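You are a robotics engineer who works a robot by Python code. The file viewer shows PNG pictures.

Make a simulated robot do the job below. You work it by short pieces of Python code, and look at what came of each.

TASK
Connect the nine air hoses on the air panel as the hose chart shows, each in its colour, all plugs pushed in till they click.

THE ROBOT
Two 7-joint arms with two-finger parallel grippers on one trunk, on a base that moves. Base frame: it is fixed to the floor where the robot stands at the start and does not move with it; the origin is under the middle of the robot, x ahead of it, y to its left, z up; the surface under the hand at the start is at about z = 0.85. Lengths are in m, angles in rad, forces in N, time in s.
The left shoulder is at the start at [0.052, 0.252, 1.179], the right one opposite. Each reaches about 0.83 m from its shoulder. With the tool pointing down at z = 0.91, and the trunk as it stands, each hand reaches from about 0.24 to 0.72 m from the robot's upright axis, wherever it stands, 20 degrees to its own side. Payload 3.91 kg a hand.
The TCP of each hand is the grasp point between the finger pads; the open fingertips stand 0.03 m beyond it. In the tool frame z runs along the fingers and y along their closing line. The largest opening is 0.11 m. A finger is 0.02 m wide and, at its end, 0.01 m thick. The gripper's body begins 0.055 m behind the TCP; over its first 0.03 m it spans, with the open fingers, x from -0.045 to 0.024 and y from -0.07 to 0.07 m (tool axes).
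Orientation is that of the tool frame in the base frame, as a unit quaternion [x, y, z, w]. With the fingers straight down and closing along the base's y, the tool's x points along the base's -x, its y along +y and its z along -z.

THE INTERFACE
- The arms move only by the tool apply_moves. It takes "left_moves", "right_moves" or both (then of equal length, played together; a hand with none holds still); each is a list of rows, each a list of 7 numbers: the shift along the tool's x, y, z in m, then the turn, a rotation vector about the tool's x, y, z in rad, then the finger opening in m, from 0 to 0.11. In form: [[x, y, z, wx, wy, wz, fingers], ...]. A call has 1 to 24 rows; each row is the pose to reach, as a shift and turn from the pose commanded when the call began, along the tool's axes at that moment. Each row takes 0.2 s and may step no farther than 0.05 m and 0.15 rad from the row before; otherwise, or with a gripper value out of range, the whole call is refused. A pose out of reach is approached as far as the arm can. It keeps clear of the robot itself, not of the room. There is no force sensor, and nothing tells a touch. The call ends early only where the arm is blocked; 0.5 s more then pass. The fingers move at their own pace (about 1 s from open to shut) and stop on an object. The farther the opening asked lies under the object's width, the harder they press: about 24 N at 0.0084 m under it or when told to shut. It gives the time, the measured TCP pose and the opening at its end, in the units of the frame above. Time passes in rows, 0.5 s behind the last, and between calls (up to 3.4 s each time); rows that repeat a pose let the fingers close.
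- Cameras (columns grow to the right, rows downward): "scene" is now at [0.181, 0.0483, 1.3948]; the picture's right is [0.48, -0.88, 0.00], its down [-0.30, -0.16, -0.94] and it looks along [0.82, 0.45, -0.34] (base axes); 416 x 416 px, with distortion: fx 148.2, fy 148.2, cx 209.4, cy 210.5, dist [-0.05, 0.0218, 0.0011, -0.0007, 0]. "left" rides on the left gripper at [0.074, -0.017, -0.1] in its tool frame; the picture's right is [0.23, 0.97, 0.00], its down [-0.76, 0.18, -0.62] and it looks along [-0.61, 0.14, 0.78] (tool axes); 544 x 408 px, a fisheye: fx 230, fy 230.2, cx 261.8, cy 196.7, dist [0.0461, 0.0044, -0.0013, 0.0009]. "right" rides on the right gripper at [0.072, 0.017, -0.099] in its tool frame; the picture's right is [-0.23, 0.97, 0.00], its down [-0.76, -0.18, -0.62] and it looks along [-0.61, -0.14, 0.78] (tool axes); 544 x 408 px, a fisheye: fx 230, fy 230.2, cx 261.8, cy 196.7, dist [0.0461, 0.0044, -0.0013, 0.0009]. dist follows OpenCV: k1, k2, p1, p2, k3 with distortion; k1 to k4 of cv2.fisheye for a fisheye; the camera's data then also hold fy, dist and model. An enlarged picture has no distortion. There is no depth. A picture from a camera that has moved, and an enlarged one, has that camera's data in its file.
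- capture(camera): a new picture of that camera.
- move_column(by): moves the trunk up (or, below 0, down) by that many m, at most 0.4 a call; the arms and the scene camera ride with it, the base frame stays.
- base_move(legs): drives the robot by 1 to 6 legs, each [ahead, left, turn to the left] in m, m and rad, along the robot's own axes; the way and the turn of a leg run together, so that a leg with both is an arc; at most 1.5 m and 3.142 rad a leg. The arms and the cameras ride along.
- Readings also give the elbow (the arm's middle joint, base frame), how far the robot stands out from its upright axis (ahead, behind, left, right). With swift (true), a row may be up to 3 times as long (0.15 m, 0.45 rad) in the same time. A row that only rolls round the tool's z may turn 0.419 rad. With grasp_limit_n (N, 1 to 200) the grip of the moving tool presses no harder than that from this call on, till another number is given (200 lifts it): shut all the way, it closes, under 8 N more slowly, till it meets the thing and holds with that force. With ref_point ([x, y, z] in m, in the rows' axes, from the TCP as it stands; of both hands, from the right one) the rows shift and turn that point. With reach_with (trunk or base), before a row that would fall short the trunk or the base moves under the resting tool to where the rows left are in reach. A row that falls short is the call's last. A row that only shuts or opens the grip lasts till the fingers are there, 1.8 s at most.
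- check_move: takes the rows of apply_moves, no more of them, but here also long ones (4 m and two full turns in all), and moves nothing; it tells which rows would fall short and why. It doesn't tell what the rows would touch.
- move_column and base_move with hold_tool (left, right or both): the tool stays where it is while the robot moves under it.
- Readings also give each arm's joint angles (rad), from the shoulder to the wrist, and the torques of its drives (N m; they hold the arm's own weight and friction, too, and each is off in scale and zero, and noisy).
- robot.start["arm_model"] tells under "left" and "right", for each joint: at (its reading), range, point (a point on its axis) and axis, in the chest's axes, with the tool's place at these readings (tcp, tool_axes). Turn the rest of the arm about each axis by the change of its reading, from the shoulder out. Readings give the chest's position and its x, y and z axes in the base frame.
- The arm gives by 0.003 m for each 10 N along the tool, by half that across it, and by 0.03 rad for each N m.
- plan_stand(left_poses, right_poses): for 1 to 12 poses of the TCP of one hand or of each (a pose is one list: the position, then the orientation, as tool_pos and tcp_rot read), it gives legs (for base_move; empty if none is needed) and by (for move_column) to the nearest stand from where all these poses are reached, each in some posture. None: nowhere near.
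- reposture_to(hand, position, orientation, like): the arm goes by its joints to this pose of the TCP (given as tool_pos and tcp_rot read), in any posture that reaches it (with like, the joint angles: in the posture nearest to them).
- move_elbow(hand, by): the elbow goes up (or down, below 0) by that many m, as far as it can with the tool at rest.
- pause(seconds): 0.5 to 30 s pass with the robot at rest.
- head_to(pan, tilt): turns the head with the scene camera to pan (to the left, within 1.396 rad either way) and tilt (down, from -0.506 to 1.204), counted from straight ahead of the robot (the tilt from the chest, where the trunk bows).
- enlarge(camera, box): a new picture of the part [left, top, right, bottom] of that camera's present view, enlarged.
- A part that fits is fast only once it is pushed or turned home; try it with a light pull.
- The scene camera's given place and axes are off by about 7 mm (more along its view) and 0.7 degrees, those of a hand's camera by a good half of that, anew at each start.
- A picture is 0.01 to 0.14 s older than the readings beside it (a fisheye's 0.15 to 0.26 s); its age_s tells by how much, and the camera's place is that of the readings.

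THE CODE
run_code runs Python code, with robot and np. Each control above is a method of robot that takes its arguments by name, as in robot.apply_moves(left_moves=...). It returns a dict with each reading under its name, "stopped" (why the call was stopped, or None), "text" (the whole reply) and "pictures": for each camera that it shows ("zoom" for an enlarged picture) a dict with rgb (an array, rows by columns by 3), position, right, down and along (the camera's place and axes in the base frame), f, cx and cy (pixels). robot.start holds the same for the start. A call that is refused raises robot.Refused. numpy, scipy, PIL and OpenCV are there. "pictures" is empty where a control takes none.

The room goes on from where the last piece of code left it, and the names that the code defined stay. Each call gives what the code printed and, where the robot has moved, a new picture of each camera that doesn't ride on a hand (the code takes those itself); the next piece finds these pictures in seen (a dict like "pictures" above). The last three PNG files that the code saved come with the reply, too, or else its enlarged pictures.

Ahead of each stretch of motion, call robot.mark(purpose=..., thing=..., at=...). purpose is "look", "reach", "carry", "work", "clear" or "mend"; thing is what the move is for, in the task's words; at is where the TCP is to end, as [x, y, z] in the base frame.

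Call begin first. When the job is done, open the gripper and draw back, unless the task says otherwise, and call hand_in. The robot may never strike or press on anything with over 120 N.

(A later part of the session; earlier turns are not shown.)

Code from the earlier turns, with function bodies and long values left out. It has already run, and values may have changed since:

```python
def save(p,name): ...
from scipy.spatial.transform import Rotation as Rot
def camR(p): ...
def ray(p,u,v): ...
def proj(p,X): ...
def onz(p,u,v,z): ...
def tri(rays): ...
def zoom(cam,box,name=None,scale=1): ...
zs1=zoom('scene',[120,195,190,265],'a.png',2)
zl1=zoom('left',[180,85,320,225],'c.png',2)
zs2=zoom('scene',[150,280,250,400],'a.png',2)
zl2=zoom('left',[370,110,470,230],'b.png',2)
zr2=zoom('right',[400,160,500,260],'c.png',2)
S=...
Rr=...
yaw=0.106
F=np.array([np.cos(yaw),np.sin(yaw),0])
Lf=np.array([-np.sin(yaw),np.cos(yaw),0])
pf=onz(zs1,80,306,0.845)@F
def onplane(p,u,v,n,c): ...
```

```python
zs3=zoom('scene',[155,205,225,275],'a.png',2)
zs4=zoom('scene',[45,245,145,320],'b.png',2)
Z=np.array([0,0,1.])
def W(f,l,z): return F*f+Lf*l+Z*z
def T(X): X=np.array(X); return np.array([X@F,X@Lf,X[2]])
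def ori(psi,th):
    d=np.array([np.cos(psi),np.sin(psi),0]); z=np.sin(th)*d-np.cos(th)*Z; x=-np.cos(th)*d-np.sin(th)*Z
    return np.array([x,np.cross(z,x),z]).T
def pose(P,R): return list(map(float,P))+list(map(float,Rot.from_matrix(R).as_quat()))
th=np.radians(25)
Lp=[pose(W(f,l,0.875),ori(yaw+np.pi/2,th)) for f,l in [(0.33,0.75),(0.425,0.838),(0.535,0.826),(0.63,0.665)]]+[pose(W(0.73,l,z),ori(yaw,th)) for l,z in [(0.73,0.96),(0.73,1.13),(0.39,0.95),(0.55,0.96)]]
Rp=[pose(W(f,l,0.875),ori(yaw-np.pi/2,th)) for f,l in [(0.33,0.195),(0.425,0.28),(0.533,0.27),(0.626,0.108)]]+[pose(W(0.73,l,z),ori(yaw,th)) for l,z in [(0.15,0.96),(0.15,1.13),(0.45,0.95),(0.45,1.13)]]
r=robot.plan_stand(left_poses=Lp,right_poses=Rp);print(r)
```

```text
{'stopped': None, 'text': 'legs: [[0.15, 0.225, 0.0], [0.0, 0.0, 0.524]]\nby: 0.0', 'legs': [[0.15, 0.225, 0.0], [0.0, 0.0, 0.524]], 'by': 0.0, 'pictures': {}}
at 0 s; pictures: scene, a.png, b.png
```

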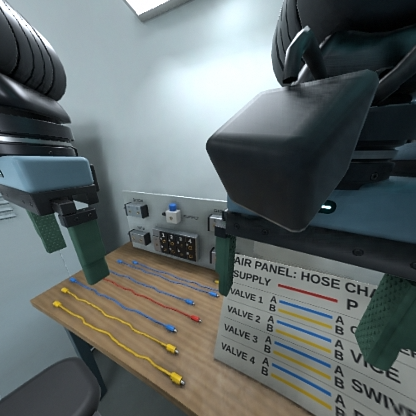

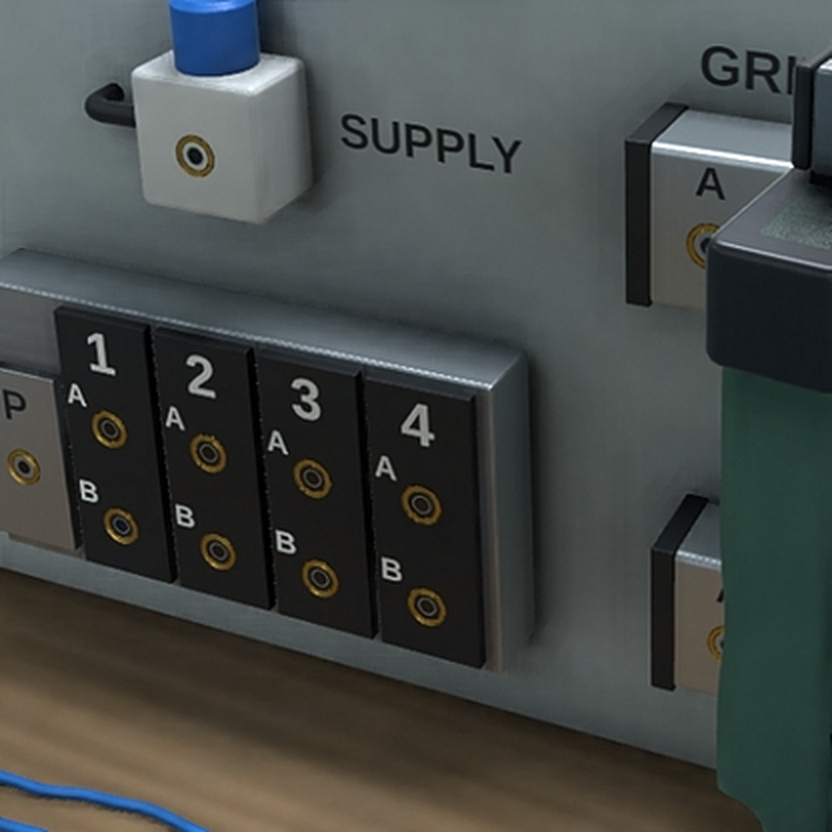

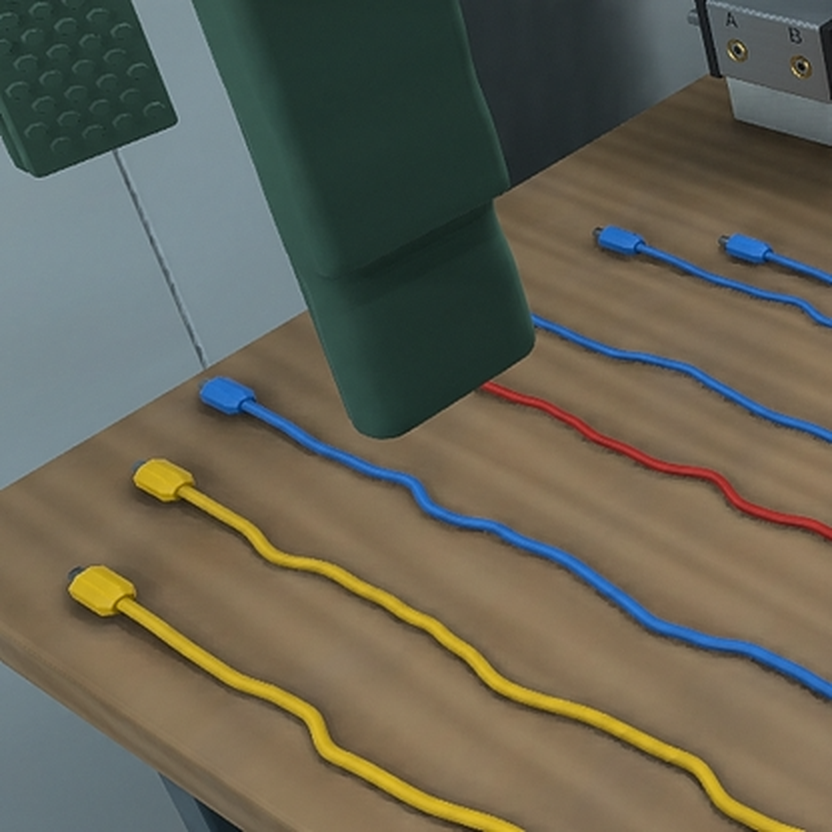

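```python
AM=robot.start['arm_model']
from scipy.optimize import least_squares
def fk(h,q,full=False):
    m=AM[h];R=np.eye(3);t=np.zeros(3);pts=[]
    for i in range(7):
        a=np.array(m['axis'][i]);a=a/np.linalg.norm(a);p=np.array(m['point'][i])
        pts.append(R@p+t)
        Ri=Rot.from_rotvec(a*(q[i]-m['at'][i])).as_matrix()
        t=R@(p-Ri@p)+t;R=R@Ri
    P=R@np.array(m['tcp'])+t;Rt=R@np.array(m['tool_axes']).T
    return (P,Rt,pts) if full else (P,Rt)
def chest(r): return np.array(r['chest position']),np.array(r['chest axes']).T
cp,cR=chest(robot.start)
for h in ['left','right']:
    P,Rt,pts=fk(h,robot.start[h+'_joint angles'],True);print(cp+cR@P,cR@Rt,[cp+cR@p for p in pts])
def ik(h,P,R,cp,cR,q0):
    rg=np.array(AM[h]['range']);Pc=cR.T@(P-cp);Rc=cR.T@R
    def res(q):
        p,r=fk(h,q);return np.r_[(p-Pc),0.2*Rot.from_matrix(r@Rc.T).as_rotvec(),0.0005*(q-q0)]
    s=least_squares(res,np.clip(q0,rg[:,0]+.02,rg[:,1]-.02),bounds=(rg[:,0]+.01,rg[:,1]-.01))
    return s.x,np.linalg.norm(s.fun[:6])
Rz=lambda a:Rot.from_euler('z',a).as_matrix()
for f0 in (0.03,0.1):
    print('stand',f0)
    c2=W(f0,0.44,0)+Rz(yaw)@cp;R2=Rz(yaw)@cR
    for h,PP,q0 in (('left',Lp,[0.5,0.5,0,1.5,0,0,0]),('right',Rp,[0.5,0.5,0,1.5,0,0,0])):
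        for p in PP:
            q,e=ik(h,np.array(p[:3]),Rot.from_quat(p[3:]).as_matrix(),c2,R2,np.array(q0,float))
            print(h,T(p[:3]),q.round(2),round(e,4),T(c2+R2@fk(h,q,True)[2][3]))
```

```text
[0.228  0.2857 1.2931] [[-1.     -0.0004  0.0006]
 [-0.0003  1.     -0.0005]
 [-0.0006 -0.0004 -1.    ]] [array([0.0515, 0.1819, 1.1793]), array([0.0515, 0.2519, 1.1793]), array([0.0371, 0.3301, 1.2396]), array([0.0238, 0.5016, 1.3996]), array([0.0945, 0.4415, 1.4438]), array([0.2279, 0.2857, 1.4831]), array([0.228 , 0.2857, 1.428 ])]
[0.2962 0.035  1.2803] [[-1.     -0.0016  0.0035]
 [-0.0016  1.     -0.0005]
 [-0.0035 -0.0005 -1.    ]] [array([ 0.0515, -0.1821,  1.1793]), array([ 0.0515, -0.2521,  1.1793]), array([ 0.1429, -0.254 ,  1.2193]), array([ 0.3508, -0.2324,  1.3265]), array([ 0.3514, -0.1456,  1.3815]), array([0.2955, 0.0351, 1.4704]), array([0.2957, 0.035 , 1.4153])]
stand 0.03
left [0.33  0.75  0.875] [ 0.33 -0.39  0.1   2.42 -0.94 -2.    0.87] 0.0041 [0.0942 0.5677 0.8694]
left [0.425 0.838 0.875] [ 0.76 -0.38  0.52  2.09 -0.94 -1.83  0.66] 0.0 [0.2211 0.5819 0.8964]
left [0.535 0.826 0.875] [ 0.95 -0.22  0.39  1.67 -0.85 -1.86  0.94] 0.0 [0.2795 0.6315 0.9171]
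left [0.63  0.665 0.875] [ 1.18 -0.3   0.13  1.12 -0.78 -1.87  1.44] 0.0 [0.3299 0.5982 0.9765]
left [0.73 0.73 0.96] [ 1.33  0.15 -0.12  1.14  0.19 -1.63  0.05] 0.0 [0.3662 0.7388 1.0108]
left [0.73 0.73 1.13] [ 1.67  0.13 -0.11  1.06  0.18 -1.89  0.03] 0.0 [0.4063 0.7332 1.1126]
left [0.73 0.39 0.95] [ 1.82 -0.39 -1.22  0.21  0.89 -1.16  0.65] 0.0025 [0.3769 0.5389 1.148 ]
left [0.73 0.55 0.96] [ 1.38 -0.19 -0.16  1.02 -0.08 -1.6   0.24] 0.0 [0.37  0.624 1.025]
right [0.33  0.195 0.875] [ 0.22 -0.39 -0.17  2.39 -1.01 -2.    1.09] 0.0153 [0.0599 0.3197 0.873 ]
right [0.425 0.28  0.875] [ 0.46 -0.39 -0.28  2.02 -0.95 -2.    1.36] 0.033 [0.1329 0.3227 0.8779]
right [0.533 0.27  0.875] [ 0.85 -0.39 -0.07  1.58 -0.85 -2.    1.41] 0.0131 [0.2452 0.3169 0.9182]
right [0.626 0.108 0.875] [ 1.16 -0.15  0.23  1.21 -0.73 -1.84  1.26] 0.0 [0.3321 0.2303 0.9624]
right [0.73 0.15 0.96] [ 1.33  0.15 -0.12  1.14  0.19 -1.64  0.05] 0.0 [0.3661 0.141  1.0106]
right [0.73 0.15 1.13] [ 1.67  0.13 -0.11  1.06  0.18 -1.89  0.03] 0.0 [0.4063 0.1466 1.1124]
right [0.73 0.45 0.95] [ 1.54 -0.39 -0.2   0.61 -0.15 -1.4   0.44] 0.0 [0.3726 0.3198 1.0819]
right [0.73 0.45 1.13] [ 1.94 -0.39 -0.2   0.44  0.01 -1.6   0.44] 0.0 [0.3873 0.3203 1.2039]
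stand 0.1
left [0.33  0.75  0.875] [ 0.16 -0.39  0.03  2.5  -0.98 -2.    0.91] 0.0275 [0.1109 0.5659 0.8725]
left [0.425 0.838 0.875] [ 0.59 -0.39  0.5   2.32 -0.87 -1.89  0.59] 0.0 [0.2398 0.5782 0.8778]
left [0.535 0.826 0.875] [ 0.82 -0.34  0.46  1.95 -0.93 -1.85  0.77] 0.0 [0.3096 0.5929 0.9021]
left [0.63  0.665 0.875] [ 0.96 -0.39  0.13  1.51 -0.91 -1.94  1.28] 0.0 [0.343  0.5684 0.935 ]
left [0.73 0.73 0.96] [ 1.14  0.24 -0.16  1.54  0.28 -1.81  0.15] 0.0 [0.3946 0.7664 0.9625]
left [0.73 0.73 1.13] [ 1.58  0.44 -0.45  1.47  0.69 -2.    0.39] 0.0 [0.4456 0.8229 1.0902]
left [0.73 0.39 0.95] [ 1.31 -0.39 -0.43  1.04 -0.11 -1.64  0.55] 0.0 [0.41   0.5542 1.0185]
left [0.73 0.55 0.96] [ 1.16 -0.19 -0.2   1.44 -0.12 -1.81  0.23] 0.0 [0.3994 0.6219 0.9666]
right [0.33  0.195 0.875] [ 0.02 -0.39 -0.28  2.5  -1.09 -2.    1.12] 0.018 [0.0689 0.3226 0.8849]
right [0.425 0.28  0.875] [ 0.23 -0.39 -0.41  2.23 -1.04 -2.    1.34] 0.0323 [0.1304 0.3259 0.8758]
right [0.533 0.27  0.875] [ 0.6  -0.39 -0.19  1.89 -0.92 -2.    1.35] 0.0274 [0.2438 0.3202 0.8867]
right [0.626 0.108 0.875] [ 0.98 -0.28  0.31  1.58 -0.89 -1.87  1.06] 0.0 [0.354  0.2716 0.9271]
right [0.73 0.15 0.96] [ 1.14  0.24 -0.16  1.54  0.28 -1.81  0.15] 0.0 [0.3945 0.1134 0.9624]
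right [0.73 0.15 1.13] [ 1.58  0.44 -0.45  1.47  0.69 -2.    0.39] 0.0 [0.4456 0.0567 1.0902]
right [0.73 0.45 0.95] [ 1.23 -0.38 -0.3   1.18 -0.21 -1.69  0.41] 0.0 [0.3986 0.3205 0.9977]
right [0.73 0.45 1.13] [ 1.62 -0.39 -0.28  1.11 -0.06 -1.97  0.45] 0.0 [0.4493 0.3207 1.1062]
at 0 s; pictures: none, as the robot has not moved
```

```python
def ikm(h,P,R,cp,cR,q0,w=0.004):
    rg=np.array(AM[h]['range']);Pc=cR.T@(P-cp);Rc=cR.T@R;mid=rg.mean(1);hr=(rg[:,1]-rg[:,0])/2
    def res(q):
        p,r=fk(h,q);return np.r_[(p-Pc),0.2*Rot.from_matrix(r@Rc.T).as_rotvec(),w*((q-mid)/hr)**4]
    s=least_squares(res,np.clip(q0,rg[:,0]+.02,rg[:,1]-.02),bounds=(rg[:,0]+.01,rg[:,1]-.01))
    return s.x,np.linalg.norm(s.fun[:6]),np.min(np.minimum(s.x-rg[:,0],rg[:,1]-s.x))
for f0 in (0.06,):
    c2=W(f0,0.44,0)+Rz(yaw)@cp;R2=Rz(yaw)@cR
    for h,PP in (('left',Lp),('right',Rp)):
        for p in PP:
          for q0 in (robot.start[h+'_joint angles'],[1.2,0.8,-0.8,1.5,0.8,-1.5,0.8]):
            q,e,m=ikm(h,np.array(p[:3]),Rot.from_quat(p[3:]).as_matrix(),c2,R2,np.array(q0,float))
            print(h,T(p[:3]),q.round(2),round(e,4),round(m,2),T(c2+R2@fk(h,q,True)[2][3]))
```

```text
left [0.33  0.75  0.875] [-0.87  2.35  0.61  2.5  -1.98  1.4   0.16] 0.002 0.01 [0.3541 0.9157 1.2312]
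left [0.33  0.75  0.875] [ 1.34  1.07 -1.49  2.5   0.97 -1.97  2.99] 0.002 0.01 [0.2645 0.9694 1.0736]
left [0.425 0.838 0.875] [-0.68  2.2   0.46  2.19 -1.92  1.25 -0.32] 0.0001 0.32 [0.3064 0.9524 1.2553]
left [0.425 0.838 0.875] [ 1.66  1.22 -1.68  2.19  1.02 -1.69  2.61] 0.0001 0.32 [0.2464 0.9941 1.1337]
left [0.535 0.826 0.875] [-0.86  2.36  0.7   1.79 -1.75  1.26 -0.56] 0.0001 0.21 [0.356  0.9126 1.2354]
left [0.535 0.826 0.875] [ 1.8   0.96 -1.76  1.79  1.13 -1.62  2.47] 0.0001 0.39 [0.3218 0.9486 1.1403]
left [0.63  0.665 0.875] [-1.14  2.56  1.17  1.57 -1.79  1.4  -0.55] 0.048 0.01 [0.4043 0.8529 1.1795]
left [0.63  0.665 0.875] [ 1.88  0.4  -1.86  1.3   1.32 -1.6   2.52] 0.0001 0.41 [0.4272 0.7957 1.1452]
left [0.73 0.73 0.96] [-0.95  2.51  1.02  1.33 -1.59  0.88 -2.39] 0.0002 0.06 [0.3909 0.8685 1.2281]
left [0.73 0.73 0.96] [ 1.78  0.7  -1.41  1.33  1.17 -1.22  0.66] 0.0 0.78 [0.3818 0.8831 1.1349]
left [0.73 0.73 1.13] [-0.77  2.5   1.24  1.26 -1.48  1.23 -2.54] 0.0002 0.07 [0.3748 0.8695 1.283 ]
left [0.73 0.73 1.13] [ 2.16  0.67 -1.53  1.26  1.43 -1.42  0.59] 0.0 0.59 [0.3853 0.8747 1.2362]
left [0.73 0.39 0.95] [-1.14  2.56  1.34  1.73 -2.06  0.75 -1.84] 0.172 0.01 [0.405  0.8516 1.1844]
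left [0.73 0.39 0.95] [ 1.83 -0.16 -1.52  0.73  1.08 -1.26  0.95] 0.0001 0.24 [0.4327 0.6089 1.1401]
left [0.73 0.55 0.96] [-1.14  2.56  1.36  1.56 -1.95  0.96 -2.04] 0.0643 0.01 [0.405  0.8515 1.185 ]
left [0.73 0.55 0.96] [ 1.84  0.33 -1.52  1.22  1.11 -1.28  0.95] 0.0 0.73 [0.4342 0.7706 1.1429]
right [0.33  0.195 0.875] [ 1.96  0.69 -2.14  2.46 -1.91  1.65  0.27] 0.0002 0.05 [ 0.3835 -0.0055  1.1633]
right [0.33  0.195 0.875] [ 1.27  0.91 -1.4   2.47  0.99 -2.    2.99] 0.0274 0.01 [ 0.2909 -0.0564  1.0386]
right [0.425 0.28  0.875] [ 2.02  0.4  -2.07  2.06 -1.71  1.56  0.11] 0.0 0.44 [0.4288 0.0832 1.1831]
right [0.425 0.28  0.875] [ 1.5   0.54 -1.5   2.05  1.12 -2.    2.99] 0.0189 0.01 [0.3829 0.0438 1.0481]
right [0.533 0.27  0.875] [ 1.99  0.38 -2.01  1.69 -1.71  1.56 -0.24] 0.0 0.44 [0.4306 0.089  1.1757]
right [0.533 0.27  0.875] [ 1.92  0.41 -1.91  1.69  1.37 -1.64  2.89] 0.0001 0.12 [0.4272 0.0812 1.1553]
right [0.626 0.108 0.875] [ 1.9   0.64 -1.89  1.38 -1.86  1.52 -0.75] 0.0 0.48 [0.3952 0.0132 1.154 ]
right [0.626 0.108 0.875] [ 1.85  0.65 -1.8   1.38  1.22 -1.57  2.37] 0.0 0.43 [0.3918 0.0101 1.1405]
right [0.73 0.15 0.96] [ 1.94  0.7  -1.68  1.33 -1.84  1.1  -2.43] 0.0 0.57 [ 0.3849 -0.004   1.1704]
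right [0.73 0.15 0.96] [ 1.78  0.7  -1.41  1.33  1.16 -1.22  0.66] 0.0 0.78 [ 0.3818 -0.0035  1.1349]
right [0.73 0.15 1.13] [ 2.21  0.67 -1.61  1.26 -1.66  1.37 -2.54] 0.0001 0.46 [0.3828 0.0049 1.2469]
right [0.73 0.15 1.13] [ 2.16  0.67 -1.53  1.26  1.43 -1.42  0.59] 0.0 0.59 [0.3852 0.0049 1.2362]
right [0.73 0.45 0.95] [ 1.92 -0.02 -1.71  0.91 -1.89  1.19 -2.12] 0.0 0.38 [0.4432 0.2237 1.1612]
right [0.73 0.45 0.95] [ 1.83 -0.01 -1.52  0.91  1.08 -1.28  0.99] 0.0 0.39 [0.4413 0.2227 1.1381]
right [0.73 0.45 1.13] [ 2.21 -0.05 -1.64  0.82 -1.67  1.4  -2.26] 0.0001 0.35 [0.4323 0.2347 1.2603]
right [0.73 0.45 1.13] [ 2.18 -0.05 -1.57  0.82  1.4  -1.44  0.88] 0.0001 0.35 [0.4342 0.2344 1.2525]
at 0 s; pictures: none, as the robot has not moved
```

```python
za=zoom('scene',[200,230,290,380],'a.png',2)
zb=zoom('left',[30,100,220,240],'b.png',2)
zc=zoom('right',[150,90,380,260],'c.png',2)
```

```text
at 0 s; pictures: a.png, b.png, c.png
```

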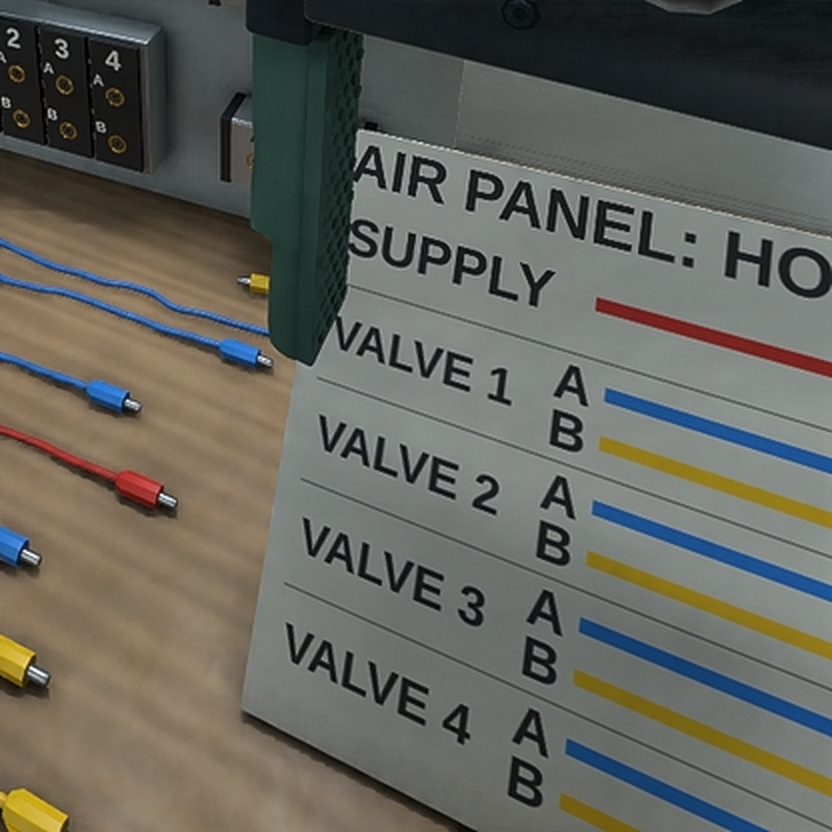

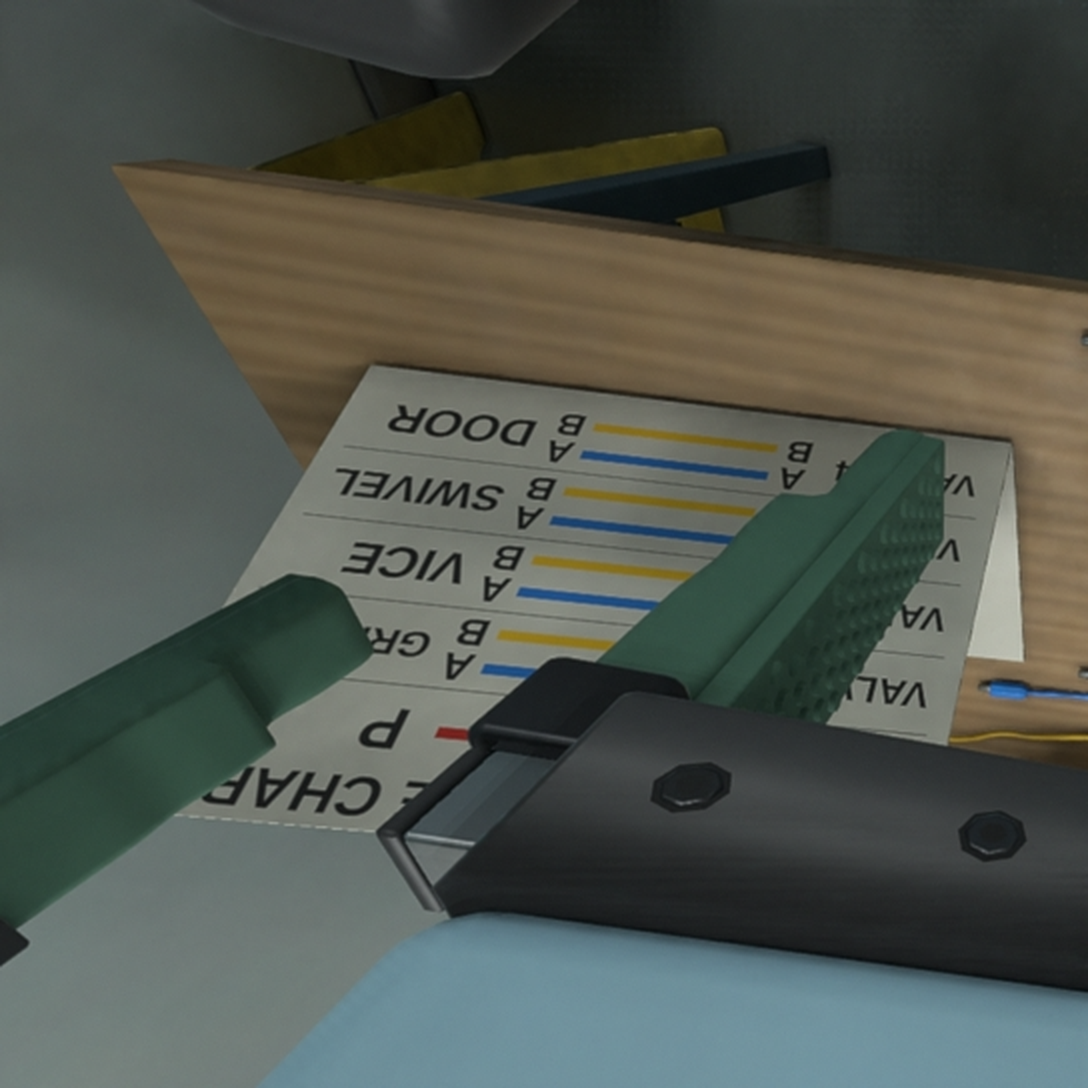

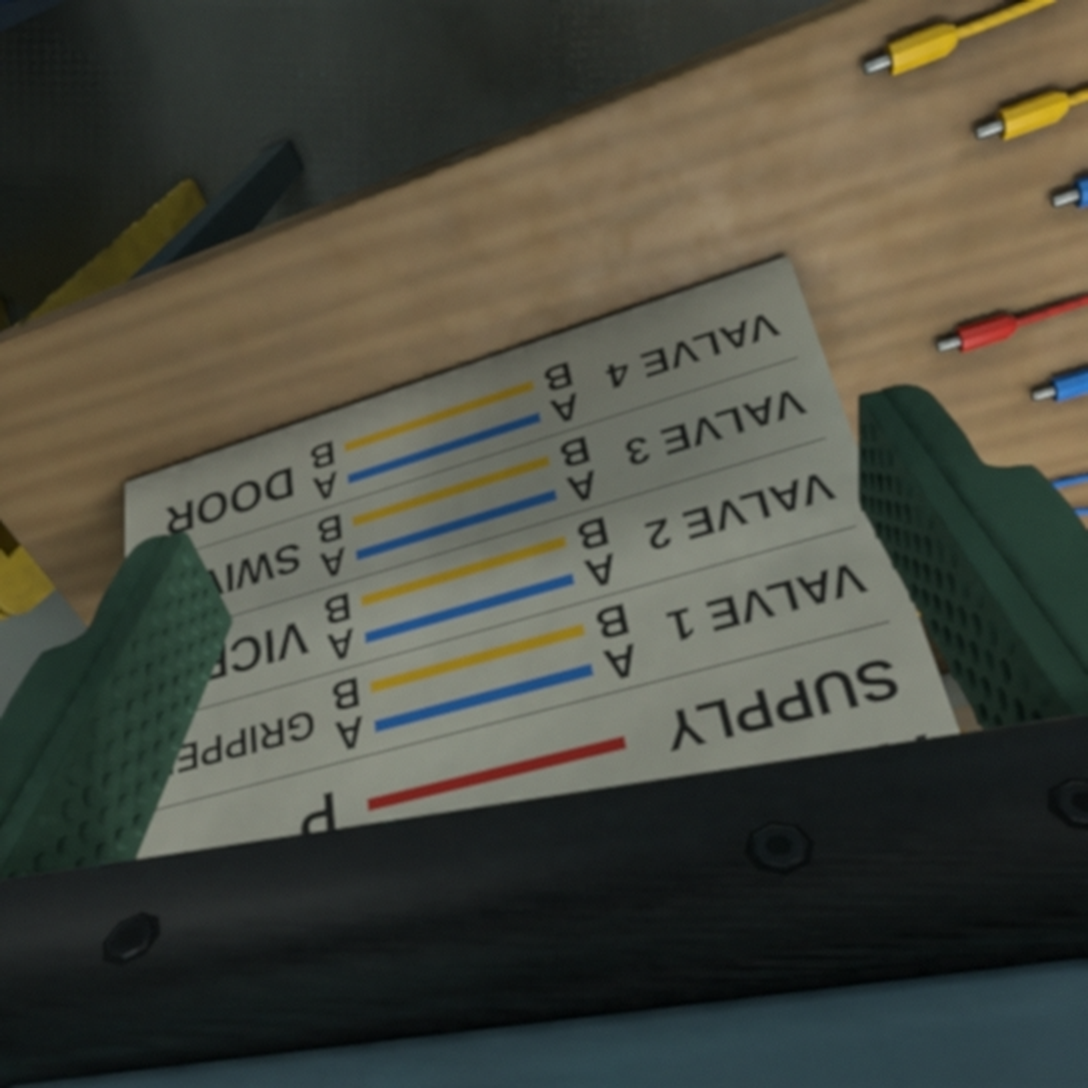

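```python
print('FL',[T(x) if i==0 else x for i,x in enumerate(tri([ray(za,243/2,711/2),ray(zb,1009/2,440/2),ray(zc,785/2,257/2)]))])
print('FR',[T(x) if i==0 else x for i,x in enumerate(tri([ray(zb,372/2,365/2),ray(zc,127/2,481/2)]))])
print('FL',T(onz(zb,1009/2,440/2,0.85)),'FR',T(onz(zb,372/2,365/2,0.85)),'BL',T(onz(zb,1024/2,660/2,0.85)),'table corner',T(onz(zb,113/2,167/2,0.85)),T(onz(zb,1088/2,290/2,0.85)))
print('ridge',T(onplane(za,358/2,129/2,F,0.505)),T(onplane(za,830/2,232/2,F,0.505)),T(onplane(zb,200/2,818/2,F,0.505)),T(onplane(za,358/2,129/2,Lf,0.12)))
print('P letter',T(tri([ray(zb,437/2,734/2),ray(zc,369/2,805/2)])[0]), T(tri([ray(za,598/2,304/2),ray(zc,625/2,743/2)])[0]))
print('yellow plug',T(tri([ray(zl1,412/2,168/2),ray(zc,922/2,48/2)])[0]),T(tri([ray(zl1,462/2,603/2),ray(zc,987/2,331/2)])[0]))
```

```text
FL [array([0.4206, 0.1139, 0.8317]), [0.004614339258738756, 0.006084854296292168, 0.001479655160628928]]
FR [array([ 0.4169, -0.3123,  0.8334]), [0.0028266594192232946, 0.002826659419223207]]
FL [0.4064 0.1187 0.85  ] FR [ 0.4071 -0.2955  0.85  ] BL [0.5977 0.1214 0.85  ] table corner [ 0.3079 -0.3829  0.85  ] [0.3037 0.1726 0.85  ]
ridge [0.505  0.0899 1.1598] [ 0.505  -0.0961  1.1646] [ 0.505  -0.1818  1.1481] [0.6629 0.12   1.0438]
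P letter [ 0.5361 -0.1638  1.0562] [ 0.4527 -0.0147  1.1464]
yellow plug [0.3418 0.193  0.8326] [0.5    0.2178 0.8322]
at 0 s; pictures: none, as the robot has not moved
```

```python
import time
th=np.radians(30)
Pl=np.array([0.36,0.30,1.14]);Rl=ori(0.0,th)
for q0 in ([1.5,1.0,-1.5,2,-1.8,1.4,-2.2],[1.5,1.0,-1.5,2,1.3,-1.4,0.9]):
    q,e,m=ikm('left',Pl,Rl,cp,cR,np.array(q0));print(q,e,m)
    qs=np.array(robot.start['left_joint angles'])
    for s in np.linspace(0,1,7):
        P,R_,pts=fk('left',qs+(q-qs)*s,True);print('  ',cp+cR@P,(cR@R_)[:,2],cp+cR@pts[3])
r=robot.check_move(right_moves=[[0,-0.2,0.1,0,0,0,0.05]]);print(r)
```

```text
[ 2.2578  1.3433 -1.3221  2.5033 -1.561   1.632  -1.987 ] 0.0048797543242169485 0.010000000000000231
   [0.228  0.2857 1.2931] [ 0.0006 -0.0005 -1.    ] [0.0238 0.5016 1.3996]
   [0.2383 0.3446 1.2671] [ 0.1153 -0.0545 -0.9918] [-0.0077  0.536   1.3448]
   [0.2536 0.3792 1.2295] [ 0.1972 -0.1014 -0.9751] [-0.0116  0.5622  1.2859]
   [0.2785 0.3856 1.1911] [ 0.2586 -0.1296 -0.9573] [0.0106 0.5788 1.2352]
   [0.3095 0.3677 1.1621] [ 0.3163 -0.1258 -0.9403] [0.0521 0.5851 1.2034]
   [0.3395 0.3353 1.1462] [ 0.3883 -0.0829 -0.9178] [0.1021 0.5817 1.197 ]
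   [0.363  0.3007 1.1417] [ 0.4857 -0.0034 -0.8741] [0.1481 0.5695 1.2168]
[ 2.2565  1.343  -1.3205  2.5033  1.5808 -1.6326  1.1546] 0.004891836527278033 0.010000000000000231
   [0.228  0.2857 1.2931] [ 0.0006 -0.0005 -1.    ] [0.0238 0.5016 1.3996]
   [0.243  0.2188 1.3258] [ 0.1398 -0.7168 -0.6831] [-0.0077  0.536   1.3448]
   [0.2819 0.2202 1.4129] [ 0.346  -0.9382 -0.01  ] [-0.0115  0.5622  1.2859]
   [0.3495 0.2831 1.4474] [ 0.6319 -0.6691  0.3912] [0.0107 0.5788 1.2352]
   [0.4216 0.3203 1.3782] [ 0.9056 -0.3755  0.1971] [0.0522 0.5851 1.2035]
   [0.4346 0.3028 1.2482] [ 0.8888 -0.2545 -0.3812] [0.1021 0.5817 1.197 ]
   [0.363  0.3007 1.1417] [ 0.4857 -0.0034 -0.8741] [0.1482 0.5695 1.2167]
{'stopped': None, 'text': 'every row is in reach', 'every row is in reach': '', 'pictures': {}}
at 0 s; pictures: scene
```

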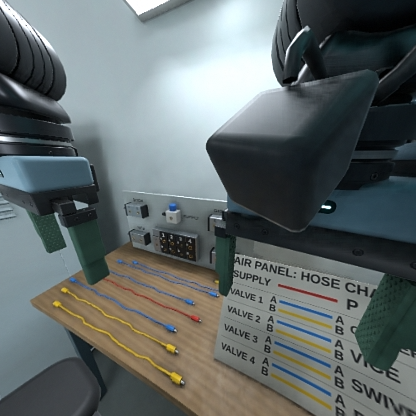

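```python
Pl=np.array([0.46,0.31,1.13]);Rl=ori(0.0,th)
q,e,m=ikm('left',Pl,Rl,cp,cR,np.array([2.0,0.9,-1.5,2.1,-1.7,1.4,-2.2]));print(q,e,m)
for s in np.linspace(0,1,7):
    P,R_,pts=fk('left',qs+(q-qs)*s,True);print('  ',cp+cR@P,(cR@R_)[:,2],cp+cR@pts[3])
robot.mark(purpose='reach',thing='air hoses',at=Pl.tolist())
st=robot.reposture_to(hand='left',position=Pl.tolist(),orientation=Rot.from_matrix(Rl).as_quat().tolist(),like=q.tolist())
print(st['text'])
pL0=robot.capture(camera='left')['pictures']['left'];save(pL0,'a.png')
```

```text
[ 2.2171  1.2128 -1.463   2.2199 -1.7301  1.514  -2.1349] 3.8479740240998776e-05 0.2933554672929035
   [0.228  0.2857 1.2931] [ 0.0006 -0.0005 -1.    ] [0.0238 0.5016 1.3996]
   [0.2539 0.3531 1.2715] [ 0.1451 -0.0977 -0.9846] [-0.0031  0.5401  1.3394]
   [0.2846 0.3967 1.2327] [ 0.243  -0.1675 -0.9555] [0.0002 0.5676 1.2759]
   [0.3261 0.4073 1.1893] [ 0.303  -0.2036 -0.931 ] [0.0314 0.5825 1.2234]
   [0.3745 0.3876 1.1545] [ 0.3474 -0.1927 -0.9177] [0.0822 0.5843 1.1932]
   [0.4211 0.3496 1.1349] [ 0.4055 -0.124  -0.9056] [0.1398 0.5739 1.1919]
   [0.46 0.31 1.13] [ 0.4999 -0.0001 -0.8661] [0.1904 0.5531 1.2193]
time: 4.3
left_tool_pos: [0.4608, 0.3101, 1.1299]
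left_tcp_rot: [0.0, 0.966, 0.0, 0.258]
left_width: 0.1099
left_joint angles: [2.124, 1.21, -1.372, 2.22, -1.745, 1.541, -2.142]
left_joint torques: [10.45, -1.86, 6.56, -1.63, -0.27, -0.16, 0.07]
left_elbow: [0.1952, 0.5525, 1.2115]
right_tool_pos: [0.2965, 0.0347, 1.2796]
right_tcp_rot: [0.001, 1.0, 0.0, 0.0]
right_width: 0.11
right_joint angles: [2.361, 0.023, -1.054, 1.667, -1.068, 2.005, -1.276]
right_joint torques: [13.7, 1.31, 8.8, -3.41, 0.11, 0.11, -0.09]
right_elbow: [0.3496, -0.2333, 1.328]
trunk travel left (down, up): [-0.439, 0.076]
robot x, y, heading: [-0.001, -0.0035, 0.002]
stands out: [0.484, 0.28, 0.622, 0.319]
chest position: [0.0322, -0.0002, 1.1891]
chest axes: [[0.9273, 0.0, -0.3742], [0.0, 1.0, 0.0], [0.3742, 0.0, 0.9273]]
head pan, tilt: [0.499, 0.351]
at 4 s; pictures: scene, a.png
```

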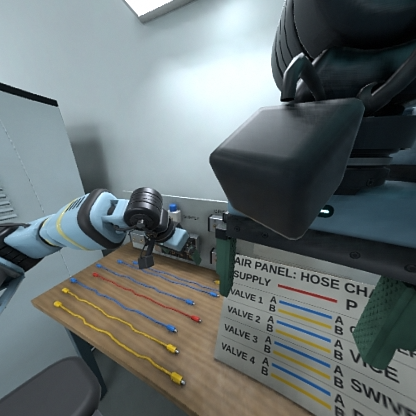

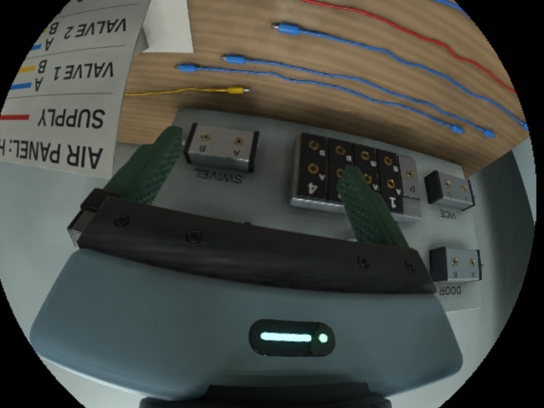

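```python
zA1=zoom('left',[110,0,270,160],'a.png',2)
zA2=zoom('left',[280,110,420,250],'b.png',2)
zA3=zoom('left',[410,160,510,300],'c.png',2)
zA4=zoom('left',[175,105,275,205])
stA=st
```

```text
at 4 s; pictures: a.png, b.png, c.png
```

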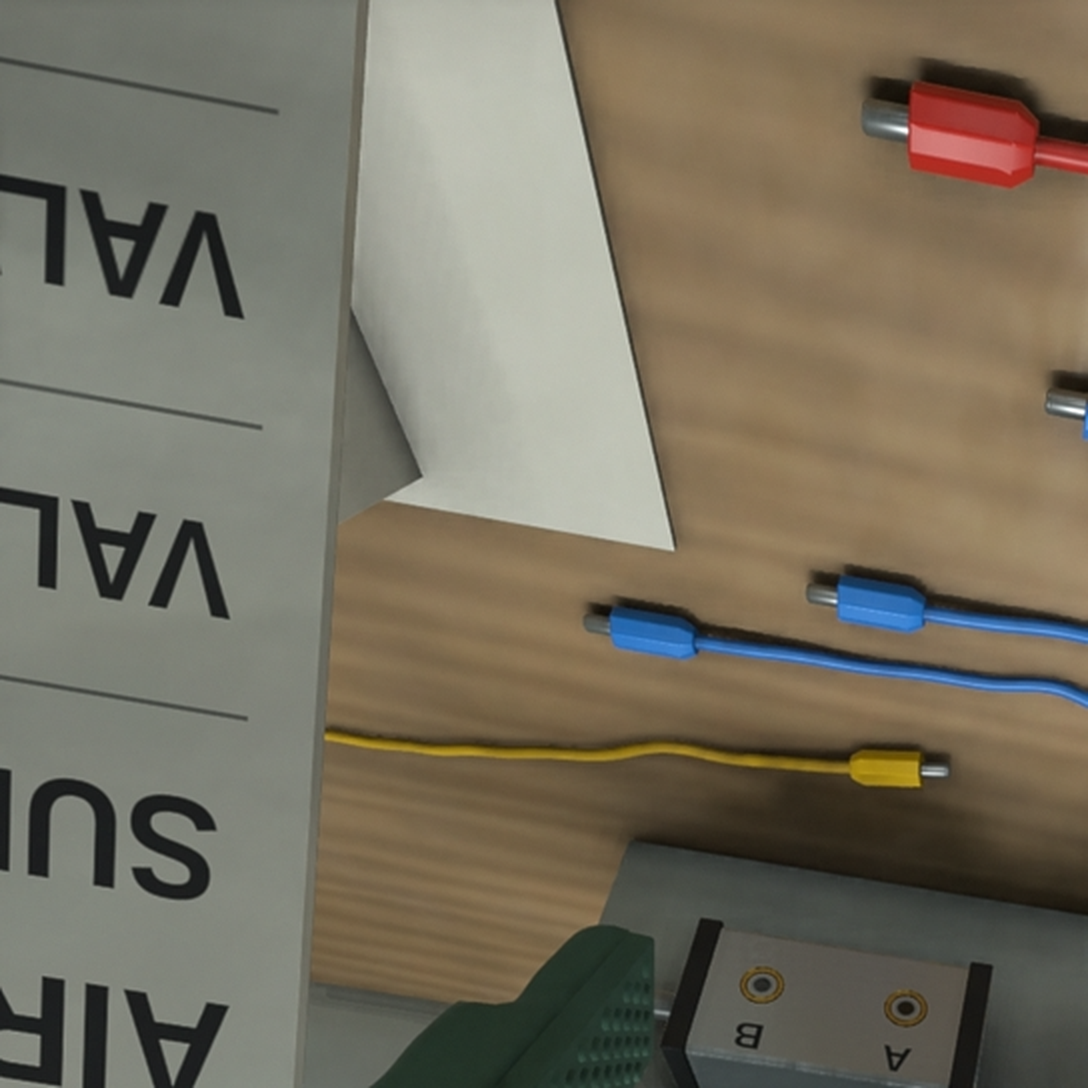

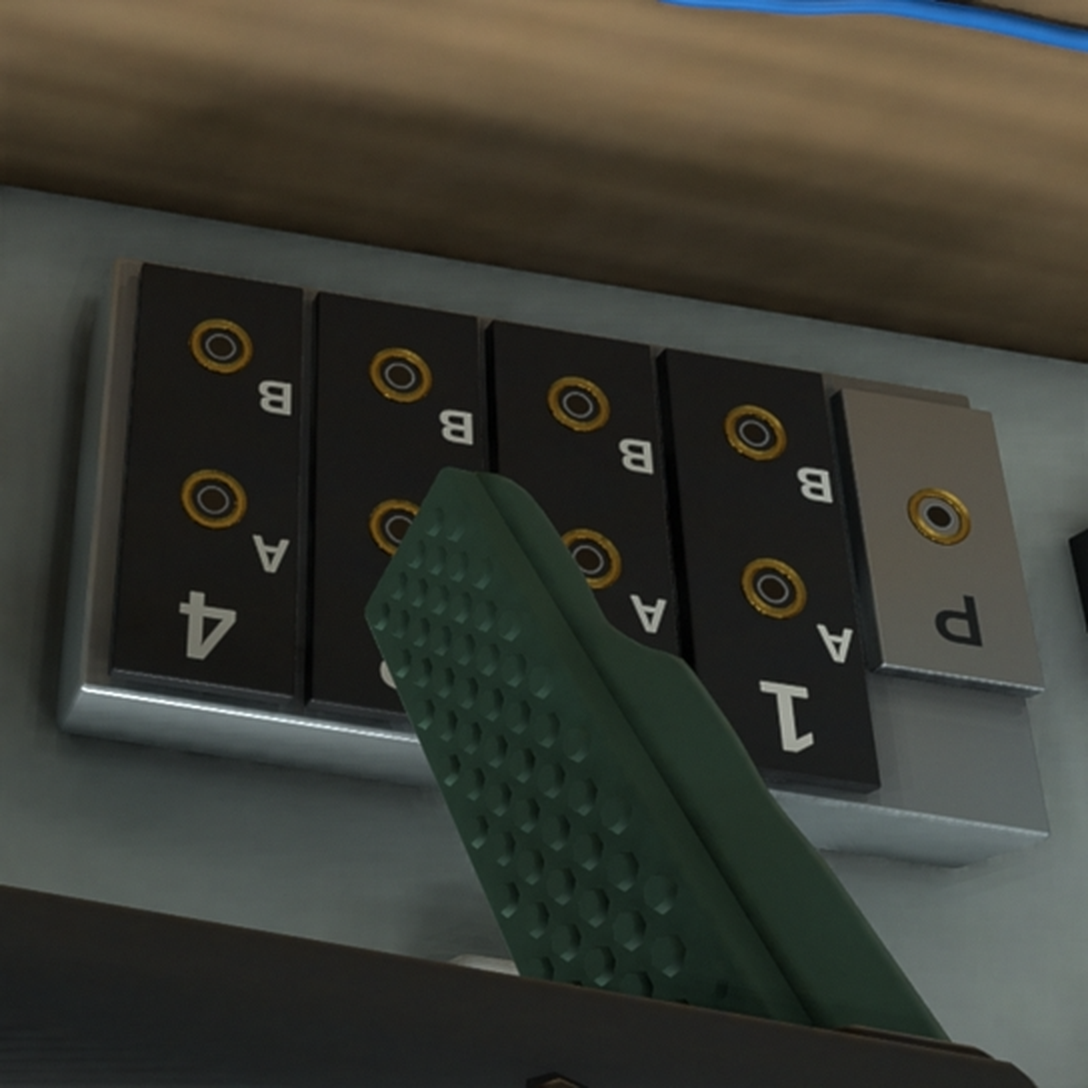

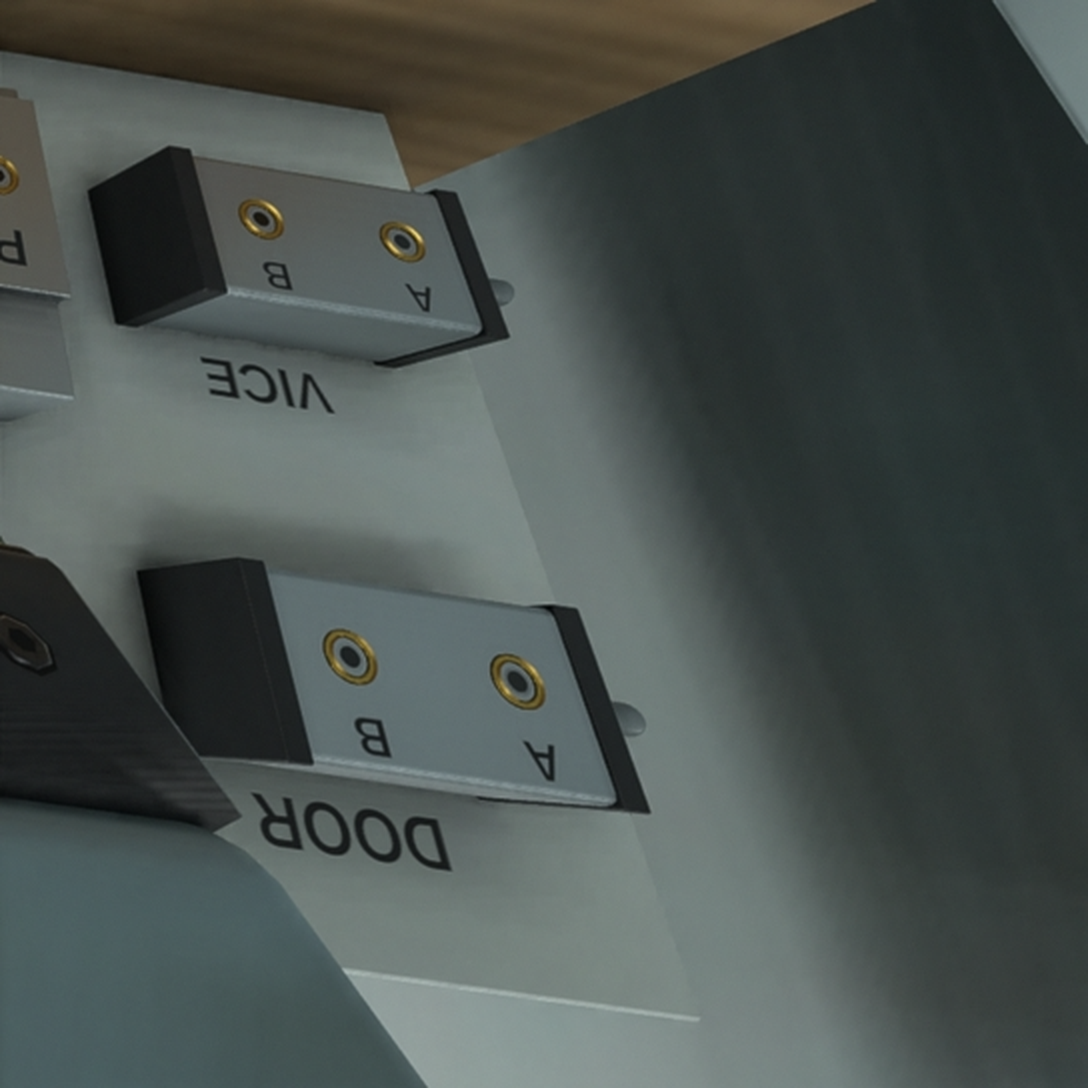

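```python
def R2(p,uv): return ray(p,uv[0]/2,uv[1]/2)
A2={'4B':(220,346),'3B':(400,375),'2B':(578,404),'1B':(755,432),'P':(939,516),'4A':(214,499),'2A':(588,559),'1A':(773,588)}
A3={'vB':(261,218),'vA':(402,242),'dB':(350,657),'dA':(517,681)}
S3={'4A':(421,505),'4B':(426,607)}
for k in A2:
    X,e=tri([R2(zA2,A2[k]),R2(zs1,S[k]) if k in S else R2(zs3,S3[k])]);print(k,T(X),e)
for k in A3:
    X,e=tri([R2(zA3,A3[k]),R2(zs1,S[k])]);print(k,T(X),e)
for a,b in [((972,135),(462,603)),((881,603),(388,843)),((653,632),(181,870)),((885,769),(384,967)),((675,550),(213,812))]:
    X,e=tri([R2(zA1,a),R2(zl1,b)]);print(T(X),e)
zA5=zoom('left',[40,110,160,230],'a.png',2)
zA6=zoom('left',[0,0,150,150],'b.png',2)
```

```text
4B [0.7275 0.3579 0.9162] [7.04106195202608e-05, 7.041061952012696e-05]
3B [0.7317 0.4149 0.9127] [0.0008907766455686349, 0.0008907766455686419]
2B [0.7359 0.4729 0.9097] [0.001637792167356173, 0.001637792167356195]
1B [0.7279 0.5223 0.9159] [0.0026837334815025264, 0.0026837334815025993]
P [0.6946 0.5451 0.9606] [0.0027496496449668094, 0.0027496496449668146]
4A [0.7259 0.3568 0.9694] [0.0002726937281379277, 0.0002726937281380019]
2A [0.7222 0.4632 0.9724] [0.0016754146728962442, 0.0016754146728961757]
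1A [0.7114 0.5082 0.9796] [0.0024849187320712877, 0.002484918732071255]
vB [0.6656 0.6178 0.9835] [0.0011337625571129174, 0.0011337625571128445]
vA [0.666  0.6728 0.9839] [0.0002504036344355328, 0.0002504036344353023]
dB [0.6911 0.6357 1.1277] [0.000983106032688549, 0.0009831060326885895]
dA [0.688  0.6897 1.129 ] [0.0006140795001419769, 0.000614079500142054]
[0.4965 0.218  0.8337] [0.0003042103759208561, 0.0003042103759208696]
[0.6282 0.1905 0.822 ] [0.0005559633752957637, 0.0005559633752958186]
[0.6482 0.1007 0.8312] [0.0009981124473405318, 0.0009981124473405377]
[0.6935 0.1921 0.8334] [0.0014165517203025113, 0.0014165517203025585]
[0.619  0.1144 0.8246] [0.0008953141373886461, 0.000895314137388581]
at 4 s; pictures: a.png, b.png
```

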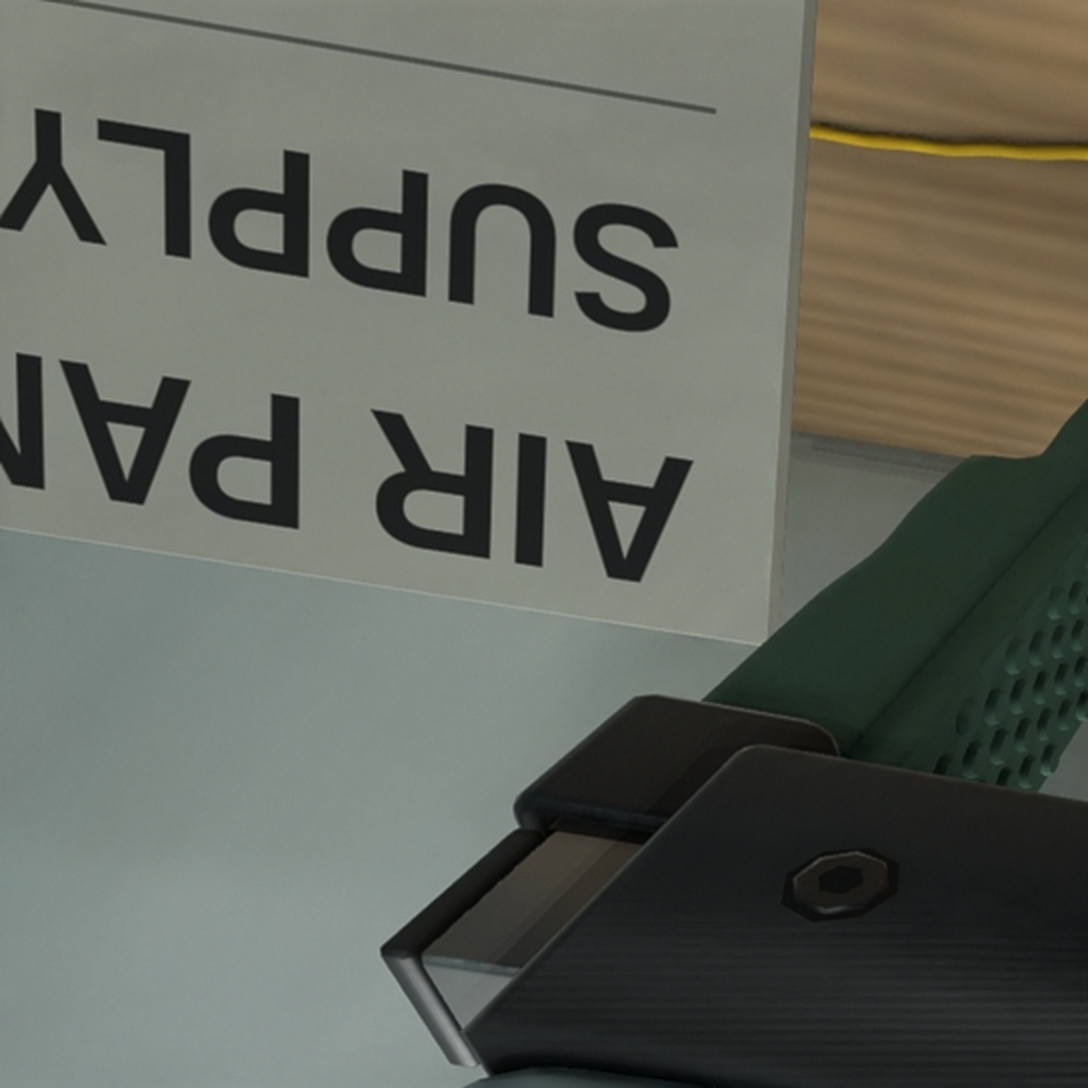

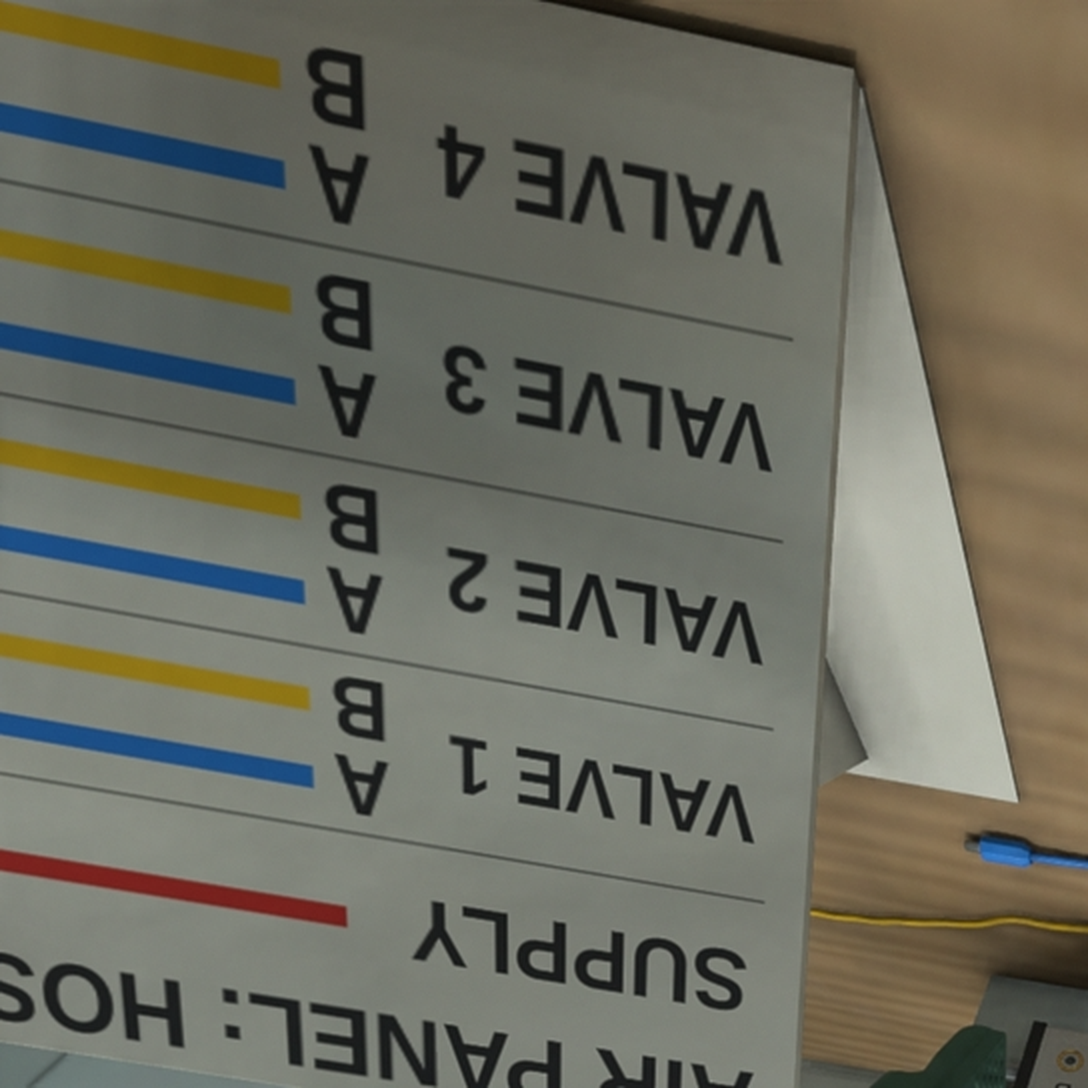

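```python
print(T(onplane(zA5,766/2,646/2,Lf,0.114)),T(tri([R2(zA5,(620,580)),R2(za,(376,146))])[0]),T(onplane(zA6,853/2,68/2,Z,0.826)))
p=zoom('right',[30,20,200,190],'a.png',2)
p=zoom('right',[180,0,440,130],'b.png',2)
p=zoom('left',[0,20,140,260],'c.png',2)
```

```text
[0.5656 0.114  1.1066] [0.5648 0.0899 1.1027] [0.4154 0.1123 0.826 ]
at 4 s; pictures: a.png, b.png, c.png
```

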